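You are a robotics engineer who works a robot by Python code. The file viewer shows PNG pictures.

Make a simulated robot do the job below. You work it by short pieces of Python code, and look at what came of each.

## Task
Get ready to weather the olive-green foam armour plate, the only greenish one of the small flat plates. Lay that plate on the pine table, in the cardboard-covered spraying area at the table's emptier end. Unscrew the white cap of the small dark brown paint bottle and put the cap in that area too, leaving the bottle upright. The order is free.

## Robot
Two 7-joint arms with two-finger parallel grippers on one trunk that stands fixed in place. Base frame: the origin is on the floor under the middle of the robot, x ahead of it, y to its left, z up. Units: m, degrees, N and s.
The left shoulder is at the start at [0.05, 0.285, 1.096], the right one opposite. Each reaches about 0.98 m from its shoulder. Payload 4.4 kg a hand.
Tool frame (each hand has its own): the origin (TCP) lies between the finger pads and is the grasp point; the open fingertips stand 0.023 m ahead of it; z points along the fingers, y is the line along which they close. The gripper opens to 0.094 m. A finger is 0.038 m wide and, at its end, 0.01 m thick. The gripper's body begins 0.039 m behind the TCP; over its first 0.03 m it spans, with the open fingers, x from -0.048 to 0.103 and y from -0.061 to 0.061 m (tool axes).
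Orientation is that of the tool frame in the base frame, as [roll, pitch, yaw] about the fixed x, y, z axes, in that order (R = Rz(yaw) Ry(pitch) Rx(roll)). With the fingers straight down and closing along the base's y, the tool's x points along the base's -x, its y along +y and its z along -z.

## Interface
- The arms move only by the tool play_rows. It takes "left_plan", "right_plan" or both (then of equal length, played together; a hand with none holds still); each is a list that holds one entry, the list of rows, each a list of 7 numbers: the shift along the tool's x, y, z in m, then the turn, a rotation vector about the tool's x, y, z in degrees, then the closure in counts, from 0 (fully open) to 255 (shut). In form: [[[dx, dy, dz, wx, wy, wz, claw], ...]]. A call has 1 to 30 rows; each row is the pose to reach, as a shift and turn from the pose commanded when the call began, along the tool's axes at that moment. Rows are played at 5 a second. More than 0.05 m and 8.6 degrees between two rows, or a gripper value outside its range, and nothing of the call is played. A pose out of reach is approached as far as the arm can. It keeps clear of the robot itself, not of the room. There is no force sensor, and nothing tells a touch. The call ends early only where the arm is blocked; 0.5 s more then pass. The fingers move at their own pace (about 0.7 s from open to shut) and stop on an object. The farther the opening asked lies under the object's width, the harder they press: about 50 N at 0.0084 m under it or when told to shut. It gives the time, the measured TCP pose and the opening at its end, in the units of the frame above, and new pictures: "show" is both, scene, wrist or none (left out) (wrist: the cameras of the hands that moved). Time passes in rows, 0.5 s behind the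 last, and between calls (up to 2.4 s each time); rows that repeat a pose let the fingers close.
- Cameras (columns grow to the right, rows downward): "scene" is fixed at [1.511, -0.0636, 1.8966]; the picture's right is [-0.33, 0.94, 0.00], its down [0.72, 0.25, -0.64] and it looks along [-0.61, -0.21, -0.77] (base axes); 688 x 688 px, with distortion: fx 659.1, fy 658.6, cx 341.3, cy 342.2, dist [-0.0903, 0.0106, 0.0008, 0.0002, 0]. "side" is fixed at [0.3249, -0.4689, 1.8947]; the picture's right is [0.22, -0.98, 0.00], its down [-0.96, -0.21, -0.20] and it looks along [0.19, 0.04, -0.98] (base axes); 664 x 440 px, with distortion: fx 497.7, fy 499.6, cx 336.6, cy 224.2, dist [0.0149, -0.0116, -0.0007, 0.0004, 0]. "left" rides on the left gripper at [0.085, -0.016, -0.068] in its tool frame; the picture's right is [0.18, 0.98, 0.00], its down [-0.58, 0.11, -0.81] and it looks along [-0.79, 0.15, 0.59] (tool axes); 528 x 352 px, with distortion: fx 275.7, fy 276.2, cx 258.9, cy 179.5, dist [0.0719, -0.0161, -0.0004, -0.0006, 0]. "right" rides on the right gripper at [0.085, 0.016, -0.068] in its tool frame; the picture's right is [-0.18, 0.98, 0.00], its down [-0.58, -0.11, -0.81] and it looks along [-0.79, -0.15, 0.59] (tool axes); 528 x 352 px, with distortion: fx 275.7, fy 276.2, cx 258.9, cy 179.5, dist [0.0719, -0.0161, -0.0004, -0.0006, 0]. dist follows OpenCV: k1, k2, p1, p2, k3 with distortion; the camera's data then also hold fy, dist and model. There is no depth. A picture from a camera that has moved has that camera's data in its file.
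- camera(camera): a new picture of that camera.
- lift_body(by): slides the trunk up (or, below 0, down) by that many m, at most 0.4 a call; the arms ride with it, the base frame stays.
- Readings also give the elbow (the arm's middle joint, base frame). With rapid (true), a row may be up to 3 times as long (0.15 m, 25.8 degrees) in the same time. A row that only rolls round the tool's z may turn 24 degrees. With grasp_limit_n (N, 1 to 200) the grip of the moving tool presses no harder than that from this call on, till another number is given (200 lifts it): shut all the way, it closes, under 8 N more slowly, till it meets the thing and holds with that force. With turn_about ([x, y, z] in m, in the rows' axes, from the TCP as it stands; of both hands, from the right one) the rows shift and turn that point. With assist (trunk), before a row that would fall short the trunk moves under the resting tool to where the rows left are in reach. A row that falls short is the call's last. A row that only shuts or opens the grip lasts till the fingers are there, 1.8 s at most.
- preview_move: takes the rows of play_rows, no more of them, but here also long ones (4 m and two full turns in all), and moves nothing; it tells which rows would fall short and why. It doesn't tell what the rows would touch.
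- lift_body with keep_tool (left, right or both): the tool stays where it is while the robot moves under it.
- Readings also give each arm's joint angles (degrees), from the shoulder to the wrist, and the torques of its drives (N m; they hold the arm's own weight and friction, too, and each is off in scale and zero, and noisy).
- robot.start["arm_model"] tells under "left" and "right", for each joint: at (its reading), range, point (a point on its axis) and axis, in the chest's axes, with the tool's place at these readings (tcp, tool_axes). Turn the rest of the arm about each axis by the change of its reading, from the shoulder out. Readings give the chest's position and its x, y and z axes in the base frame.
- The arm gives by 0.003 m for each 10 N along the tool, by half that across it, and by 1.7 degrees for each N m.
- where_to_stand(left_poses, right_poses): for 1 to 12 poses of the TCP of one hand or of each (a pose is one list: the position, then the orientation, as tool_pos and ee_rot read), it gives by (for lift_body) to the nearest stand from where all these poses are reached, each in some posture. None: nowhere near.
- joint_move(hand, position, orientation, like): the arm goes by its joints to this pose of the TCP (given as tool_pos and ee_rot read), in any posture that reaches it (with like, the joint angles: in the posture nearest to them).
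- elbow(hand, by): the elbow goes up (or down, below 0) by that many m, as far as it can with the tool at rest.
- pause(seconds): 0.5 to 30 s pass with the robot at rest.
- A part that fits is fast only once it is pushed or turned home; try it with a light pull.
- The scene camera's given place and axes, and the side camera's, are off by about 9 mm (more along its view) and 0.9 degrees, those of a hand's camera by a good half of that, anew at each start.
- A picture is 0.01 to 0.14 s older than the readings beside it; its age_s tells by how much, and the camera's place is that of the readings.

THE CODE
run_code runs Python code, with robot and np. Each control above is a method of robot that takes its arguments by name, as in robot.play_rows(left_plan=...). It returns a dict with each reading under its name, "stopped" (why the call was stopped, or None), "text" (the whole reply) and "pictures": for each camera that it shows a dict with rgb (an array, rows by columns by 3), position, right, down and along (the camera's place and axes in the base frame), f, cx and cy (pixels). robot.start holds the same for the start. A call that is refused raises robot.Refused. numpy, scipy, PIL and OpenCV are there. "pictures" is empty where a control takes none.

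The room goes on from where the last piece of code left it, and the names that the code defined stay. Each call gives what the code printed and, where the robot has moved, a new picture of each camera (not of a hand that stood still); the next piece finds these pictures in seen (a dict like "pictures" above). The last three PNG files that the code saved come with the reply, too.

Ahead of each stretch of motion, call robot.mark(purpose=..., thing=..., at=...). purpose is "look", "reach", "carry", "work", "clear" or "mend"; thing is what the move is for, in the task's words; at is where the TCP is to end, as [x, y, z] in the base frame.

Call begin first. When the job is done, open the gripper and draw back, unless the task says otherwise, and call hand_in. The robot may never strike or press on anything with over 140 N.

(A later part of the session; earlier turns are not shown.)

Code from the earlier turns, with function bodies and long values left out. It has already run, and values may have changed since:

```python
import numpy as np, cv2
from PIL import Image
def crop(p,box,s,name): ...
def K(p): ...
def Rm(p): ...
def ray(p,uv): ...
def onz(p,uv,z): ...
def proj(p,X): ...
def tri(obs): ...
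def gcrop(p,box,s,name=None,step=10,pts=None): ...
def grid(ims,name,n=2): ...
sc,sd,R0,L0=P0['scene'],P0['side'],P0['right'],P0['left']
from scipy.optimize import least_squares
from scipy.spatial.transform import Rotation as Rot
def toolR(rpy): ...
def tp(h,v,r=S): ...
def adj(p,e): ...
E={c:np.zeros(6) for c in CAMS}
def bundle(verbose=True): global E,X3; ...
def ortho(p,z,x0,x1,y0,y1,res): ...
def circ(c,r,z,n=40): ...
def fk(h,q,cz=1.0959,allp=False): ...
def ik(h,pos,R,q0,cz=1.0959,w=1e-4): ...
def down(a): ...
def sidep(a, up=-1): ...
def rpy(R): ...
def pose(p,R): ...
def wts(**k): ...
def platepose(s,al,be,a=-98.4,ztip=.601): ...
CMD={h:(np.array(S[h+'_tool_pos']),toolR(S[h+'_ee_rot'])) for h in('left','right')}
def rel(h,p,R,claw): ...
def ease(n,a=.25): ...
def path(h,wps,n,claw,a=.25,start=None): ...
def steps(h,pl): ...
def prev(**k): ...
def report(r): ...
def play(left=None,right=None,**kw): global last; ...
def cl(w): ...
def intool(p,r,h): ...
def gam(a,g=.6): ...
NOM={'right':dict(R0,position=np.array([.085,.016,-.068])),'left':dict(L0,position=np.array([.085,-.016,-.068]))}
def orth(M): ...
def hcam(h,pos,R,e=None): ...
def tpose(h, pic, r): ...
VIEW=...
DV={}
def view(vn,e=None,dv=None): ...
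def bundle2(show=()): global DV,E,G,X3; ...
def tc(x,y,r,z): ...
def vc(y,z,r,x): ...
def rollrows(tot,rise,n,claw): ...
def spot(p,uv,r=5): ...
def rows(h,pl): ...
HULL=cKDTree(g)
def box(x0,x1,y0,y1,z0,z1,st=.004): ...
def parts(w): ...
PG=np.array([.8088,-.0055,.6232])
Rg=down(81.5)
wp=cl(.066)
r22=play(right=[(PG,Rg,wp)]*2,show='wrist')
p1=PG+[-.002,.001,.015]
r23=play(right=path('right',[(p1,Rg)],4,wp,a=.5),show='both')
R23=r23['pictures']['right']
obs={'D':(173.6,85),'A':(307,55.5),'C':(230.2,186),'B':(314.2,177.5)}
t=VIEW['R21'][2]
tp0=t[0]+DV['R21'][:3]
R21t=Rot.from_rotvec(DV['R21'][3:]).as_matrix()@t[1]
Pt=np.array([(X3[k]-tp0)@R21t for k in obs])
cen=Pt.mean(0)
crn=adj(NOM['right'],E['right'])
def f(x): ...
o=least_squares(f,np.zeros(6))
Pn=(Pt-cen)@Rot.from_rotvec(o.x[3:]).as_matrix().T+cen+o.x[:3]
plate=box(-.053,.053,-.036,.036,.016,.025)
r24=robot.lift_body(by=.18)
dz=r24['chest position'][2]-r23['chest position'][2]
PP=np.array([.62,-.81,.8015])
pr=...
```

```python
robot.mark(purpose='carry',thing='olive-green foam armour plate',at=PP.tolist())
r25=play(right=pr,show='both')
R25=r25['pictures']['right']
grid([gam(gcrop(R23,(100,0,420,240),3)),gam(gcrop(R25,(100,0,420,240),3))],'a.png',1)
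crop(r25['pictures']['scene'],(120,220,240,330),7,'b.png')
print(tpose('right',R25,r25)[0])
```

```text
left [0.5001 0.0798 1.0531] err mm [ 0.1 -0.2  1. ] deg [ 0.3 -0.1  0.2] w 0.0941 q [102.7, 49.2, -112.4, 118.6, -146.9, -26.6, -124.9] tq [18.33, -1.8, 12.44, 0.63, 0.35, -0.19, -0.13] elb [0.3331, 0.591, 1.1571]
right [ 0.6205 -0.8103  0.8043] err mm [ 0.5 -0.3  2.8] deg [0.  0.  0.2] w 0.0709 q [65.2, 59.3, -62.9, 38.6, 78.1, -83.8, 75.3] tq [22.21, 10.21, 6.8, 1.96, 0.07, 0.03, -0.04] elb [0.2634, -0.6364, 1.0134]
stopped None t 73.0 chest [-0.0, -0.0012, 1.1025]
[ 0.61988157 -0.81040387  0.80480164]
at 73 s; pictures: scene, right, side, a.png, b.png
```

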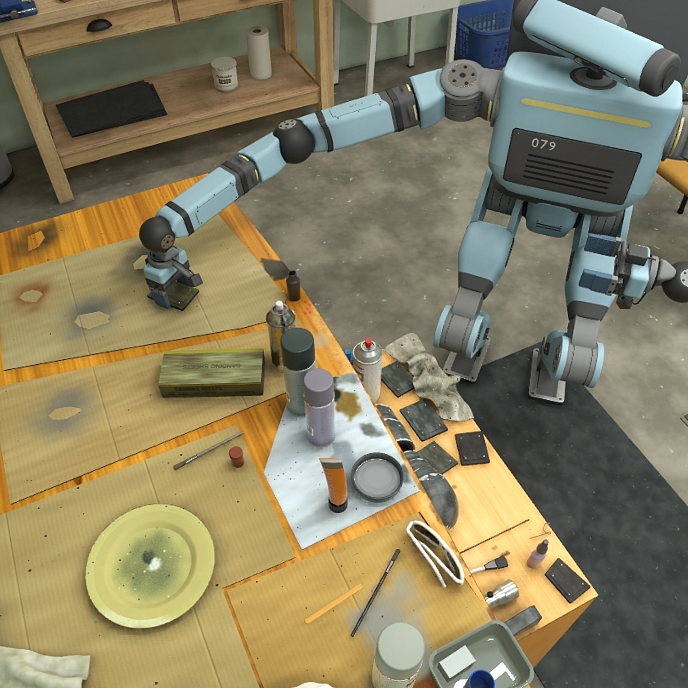

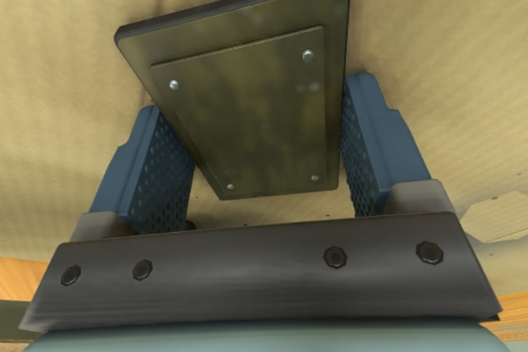

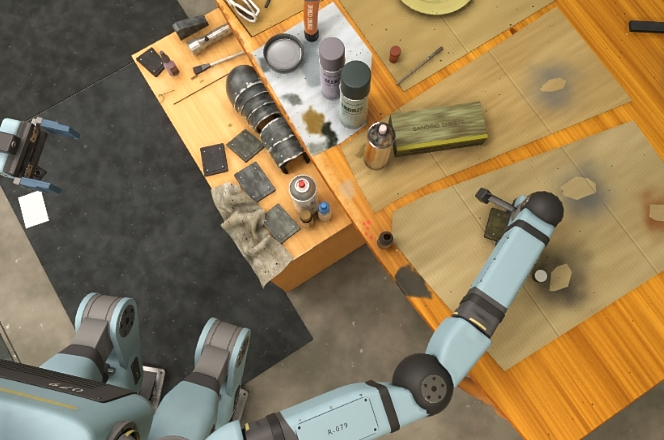

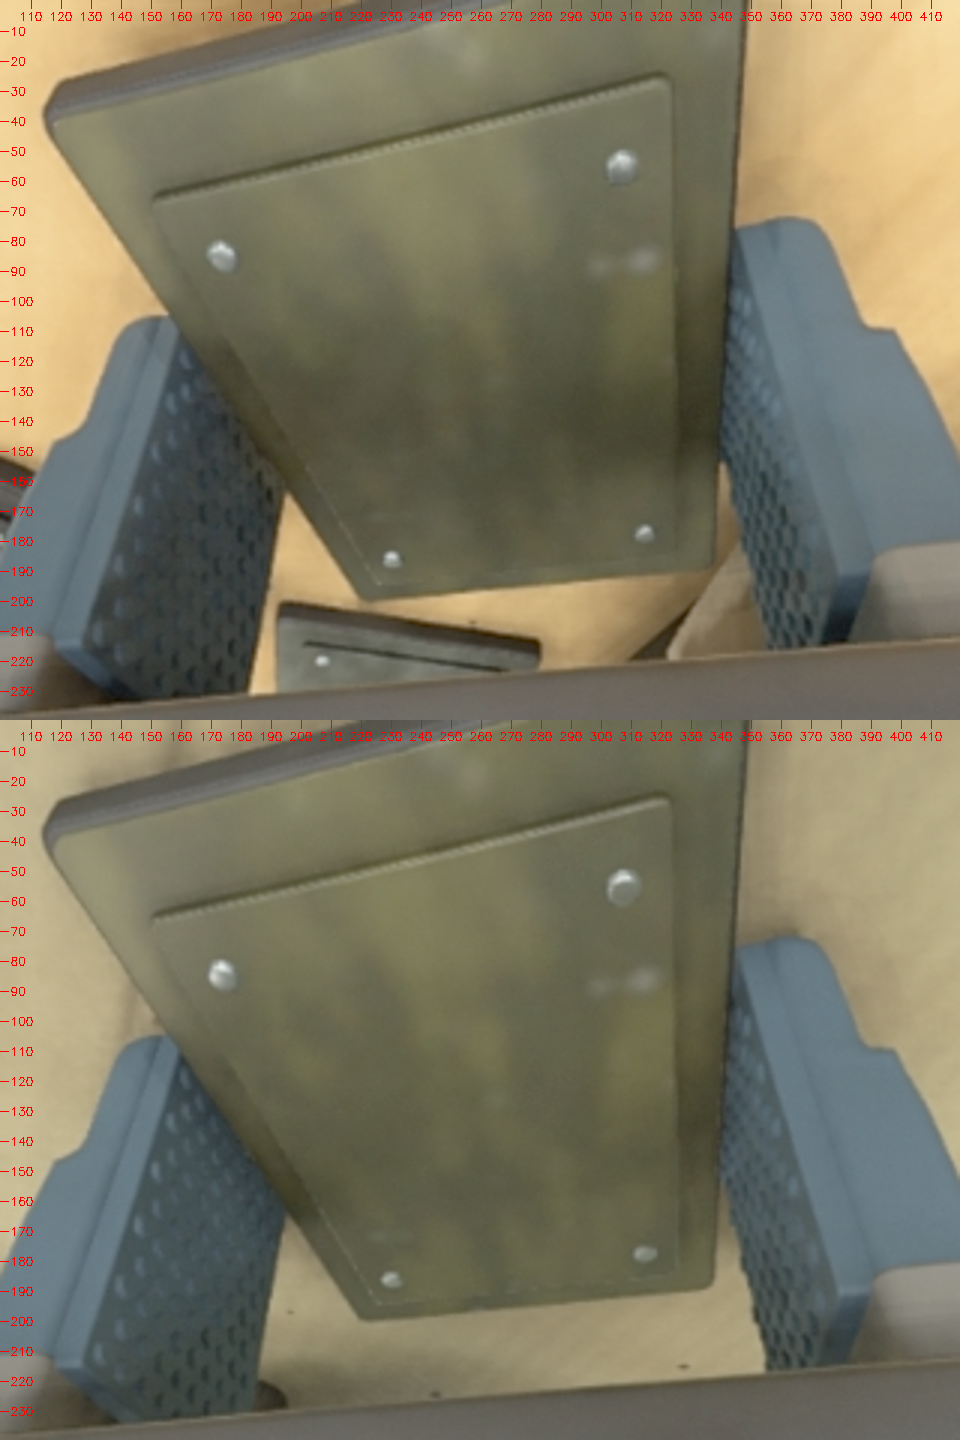

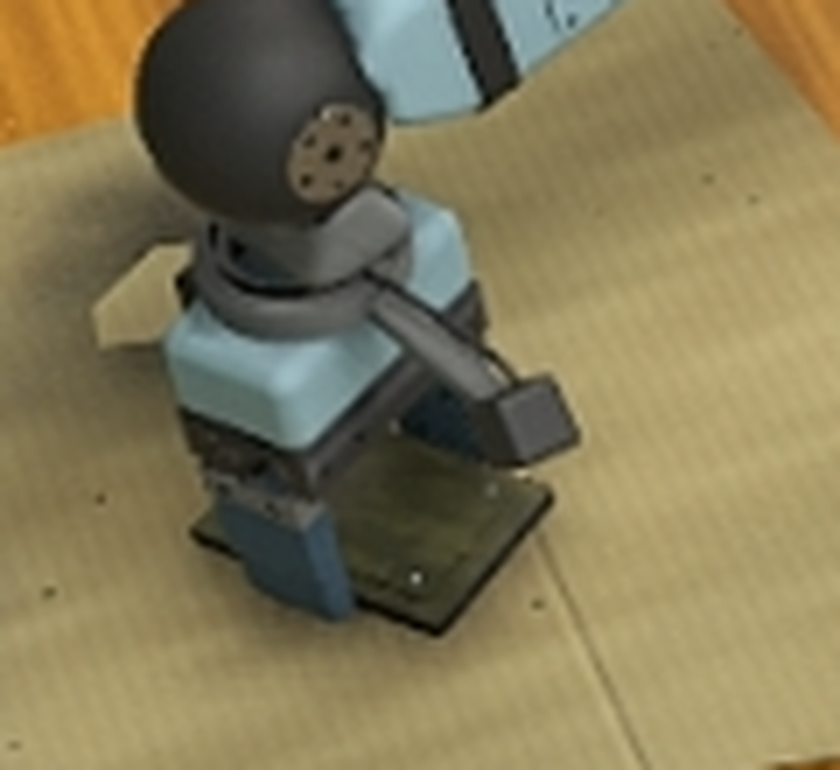

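```python
p1=PP-[0,0,.003]
robot.mark(purpose='carry',thing='olive-green foam armour plate',at=[.62,-.81,.8015])
r26=play(right=path('right',[(p1,Rg)],2,wp,a=.5))
end=np.array([.46,-.70,1.0])
pa=[(p1,Rg,0)]+path('right',[(p1+[0,0,.045],Rg),([.57,-.78,.925],Rg),(end,Rg)],13,0,a=.35)
prev(right=pa)
robot.mark(purpose='clear',thing='olive-green foam armour plate',at=end.tolist())
r27=play(right=pa,show='both')
scF=r27['pictures']['scene'];sdF=robot.camera(camera='side')['pictures']['side']
crop(scF,(100,210,330,340),5,'a.png')
d1=np.abs(cv2.GaussianBlur(scF['rgb'],(3,3),0).astype(int)-cv2.GaussianBlur(sc['rgb'],(3,3),0)).max(2)
d2=np.abs(cv2.GaussianBlur(sdF['rgb'],(3,3),0).astype(int)-cv2.GaussianBlur(sd['rgb'],(3,3),0)).max(2)
grid([np.dstack([np.clip(d*3,0,255).astype(np.uint8)]*3) for d in(d1,d2)],'b.png')
Image.fromarray(ortho(adj(sdF,E['side']),.778,.25,1.0,-1.2,-.4,.001)).save('c.png')
```

```text
left [0.4998 0.0801 1.0533] err mm [-0.2  0.1  1.2] deg [ 0.3 -0.1 -0. ] w 0.0941 q [102.7, 49.2, -112.4, 118.6, -146.9, -26.6, -124.9] tq [17.42, -2.35, 12.65, 1.57, 0.45, -0.15, -0.17] elb [0.3331, 0.591, 1.1571]
right [ 0.6194 -0.8109  0.8012] err mm [-0.6 -0.9  2.7] deg [-0.1 -0.1  0.2] w 0.0709 q [65.0, 59.2, -62.9, 38.5, 78.0, -83.4, 75.3] tq [20.04, 10.24, 5.88, 2.34, 0.21, -0.05, 0.0] elb [0.2641, -0.637, 1.0133]
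stopped None t 73.6 chest [-0.0002, -0.0009, 1.1026]
{'right': (np.float64(0.0333), np.float64(0.0))} every row is in reach
left [0.5    0.0798 1.0532] err mm [ 0.  -0.2  1.1] deg [ 0.2 -0.   0.1] w 0.0941 q [102.4, 49.2, -112.4, 118.5, -146.9, -26.6, -125.2] tq [18.81, -1.78, 13.41, 1.24, 0.57, -0.22, -0.13] elb [0.3331, 0.591, 1.1571]
right [ 0.4589 -0.7013  1.0036] err mm [-1.1 -1.3  3.6] deg [-0.2 -0.2  0.1] w 0.0939 q [65.0, 91.3, -57.2, 94.6, 91.0, -97.5, 101.9] tq [10.62, 9.87, 10.44, 0.08, 0.15, -0.06, -0.07] elb [0.0621, -0.7035, 1.1102]
stopped None t 77.2 chest [0.0001, 0.0003, 1.1039]
at 77 s; pictures: scene, right, side, a.png, b.png, c.png
```

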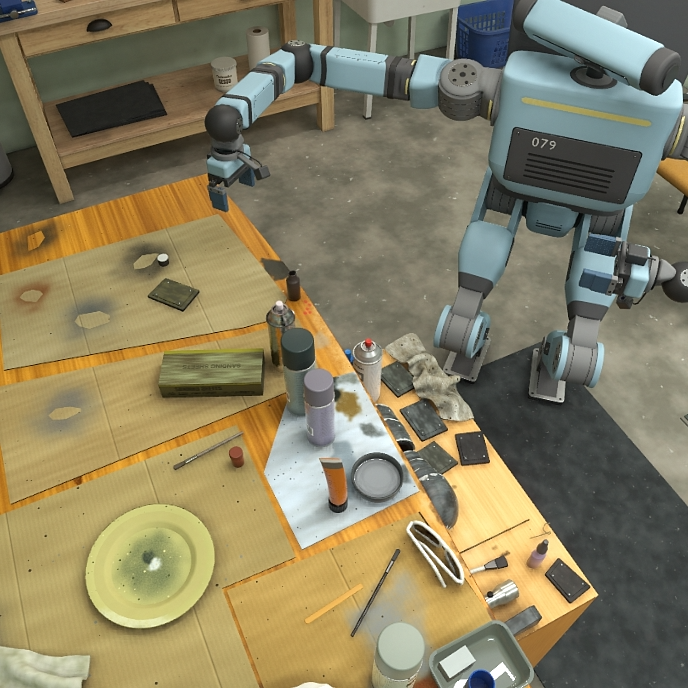

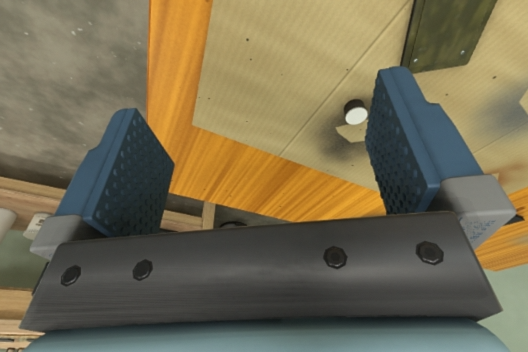

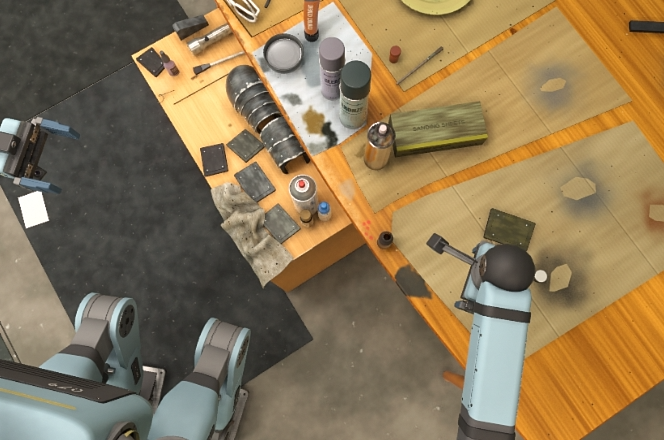

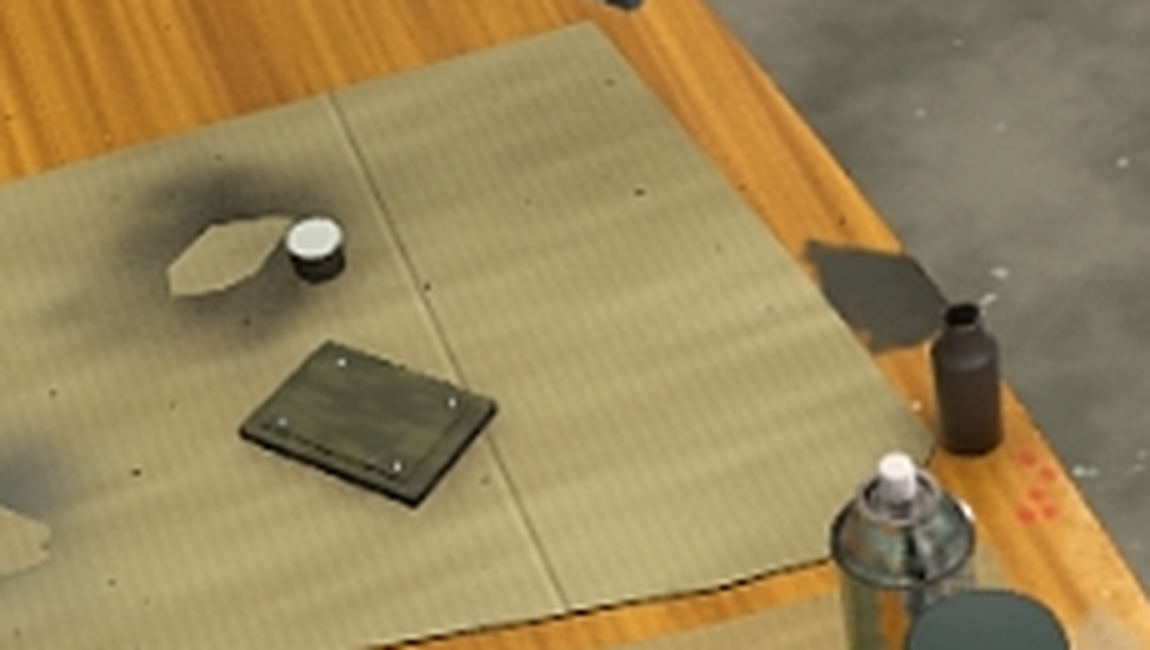

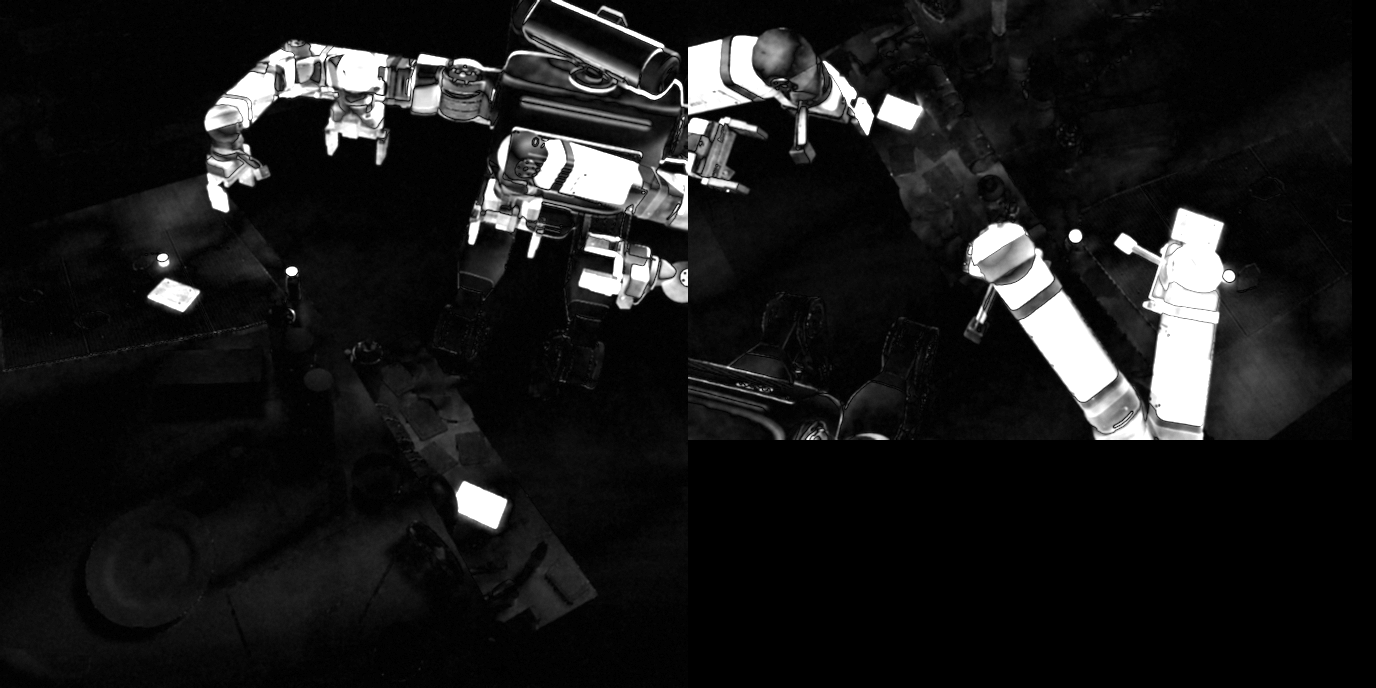

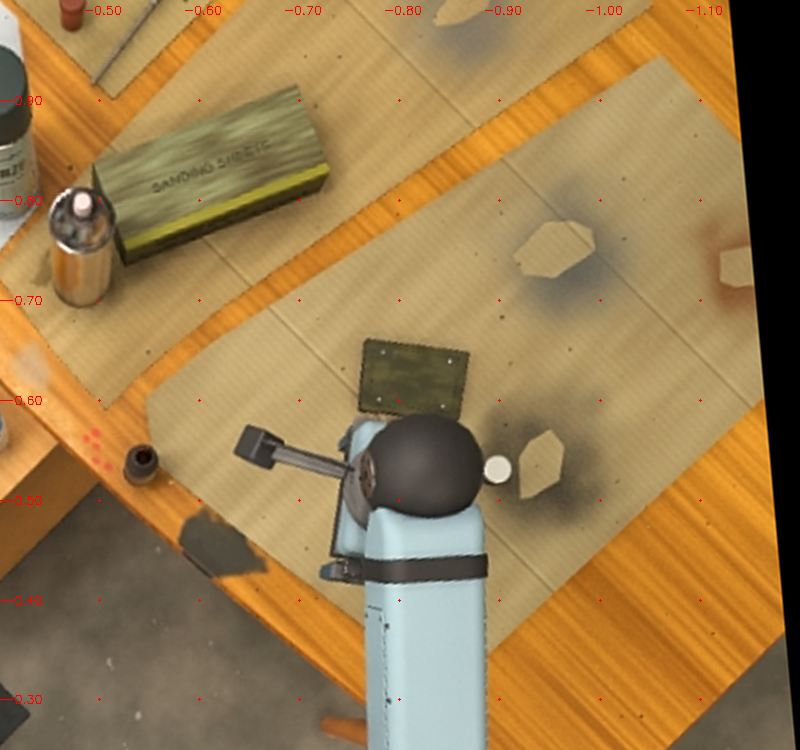

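Request:
hand_in()

```text
Handed in.
```

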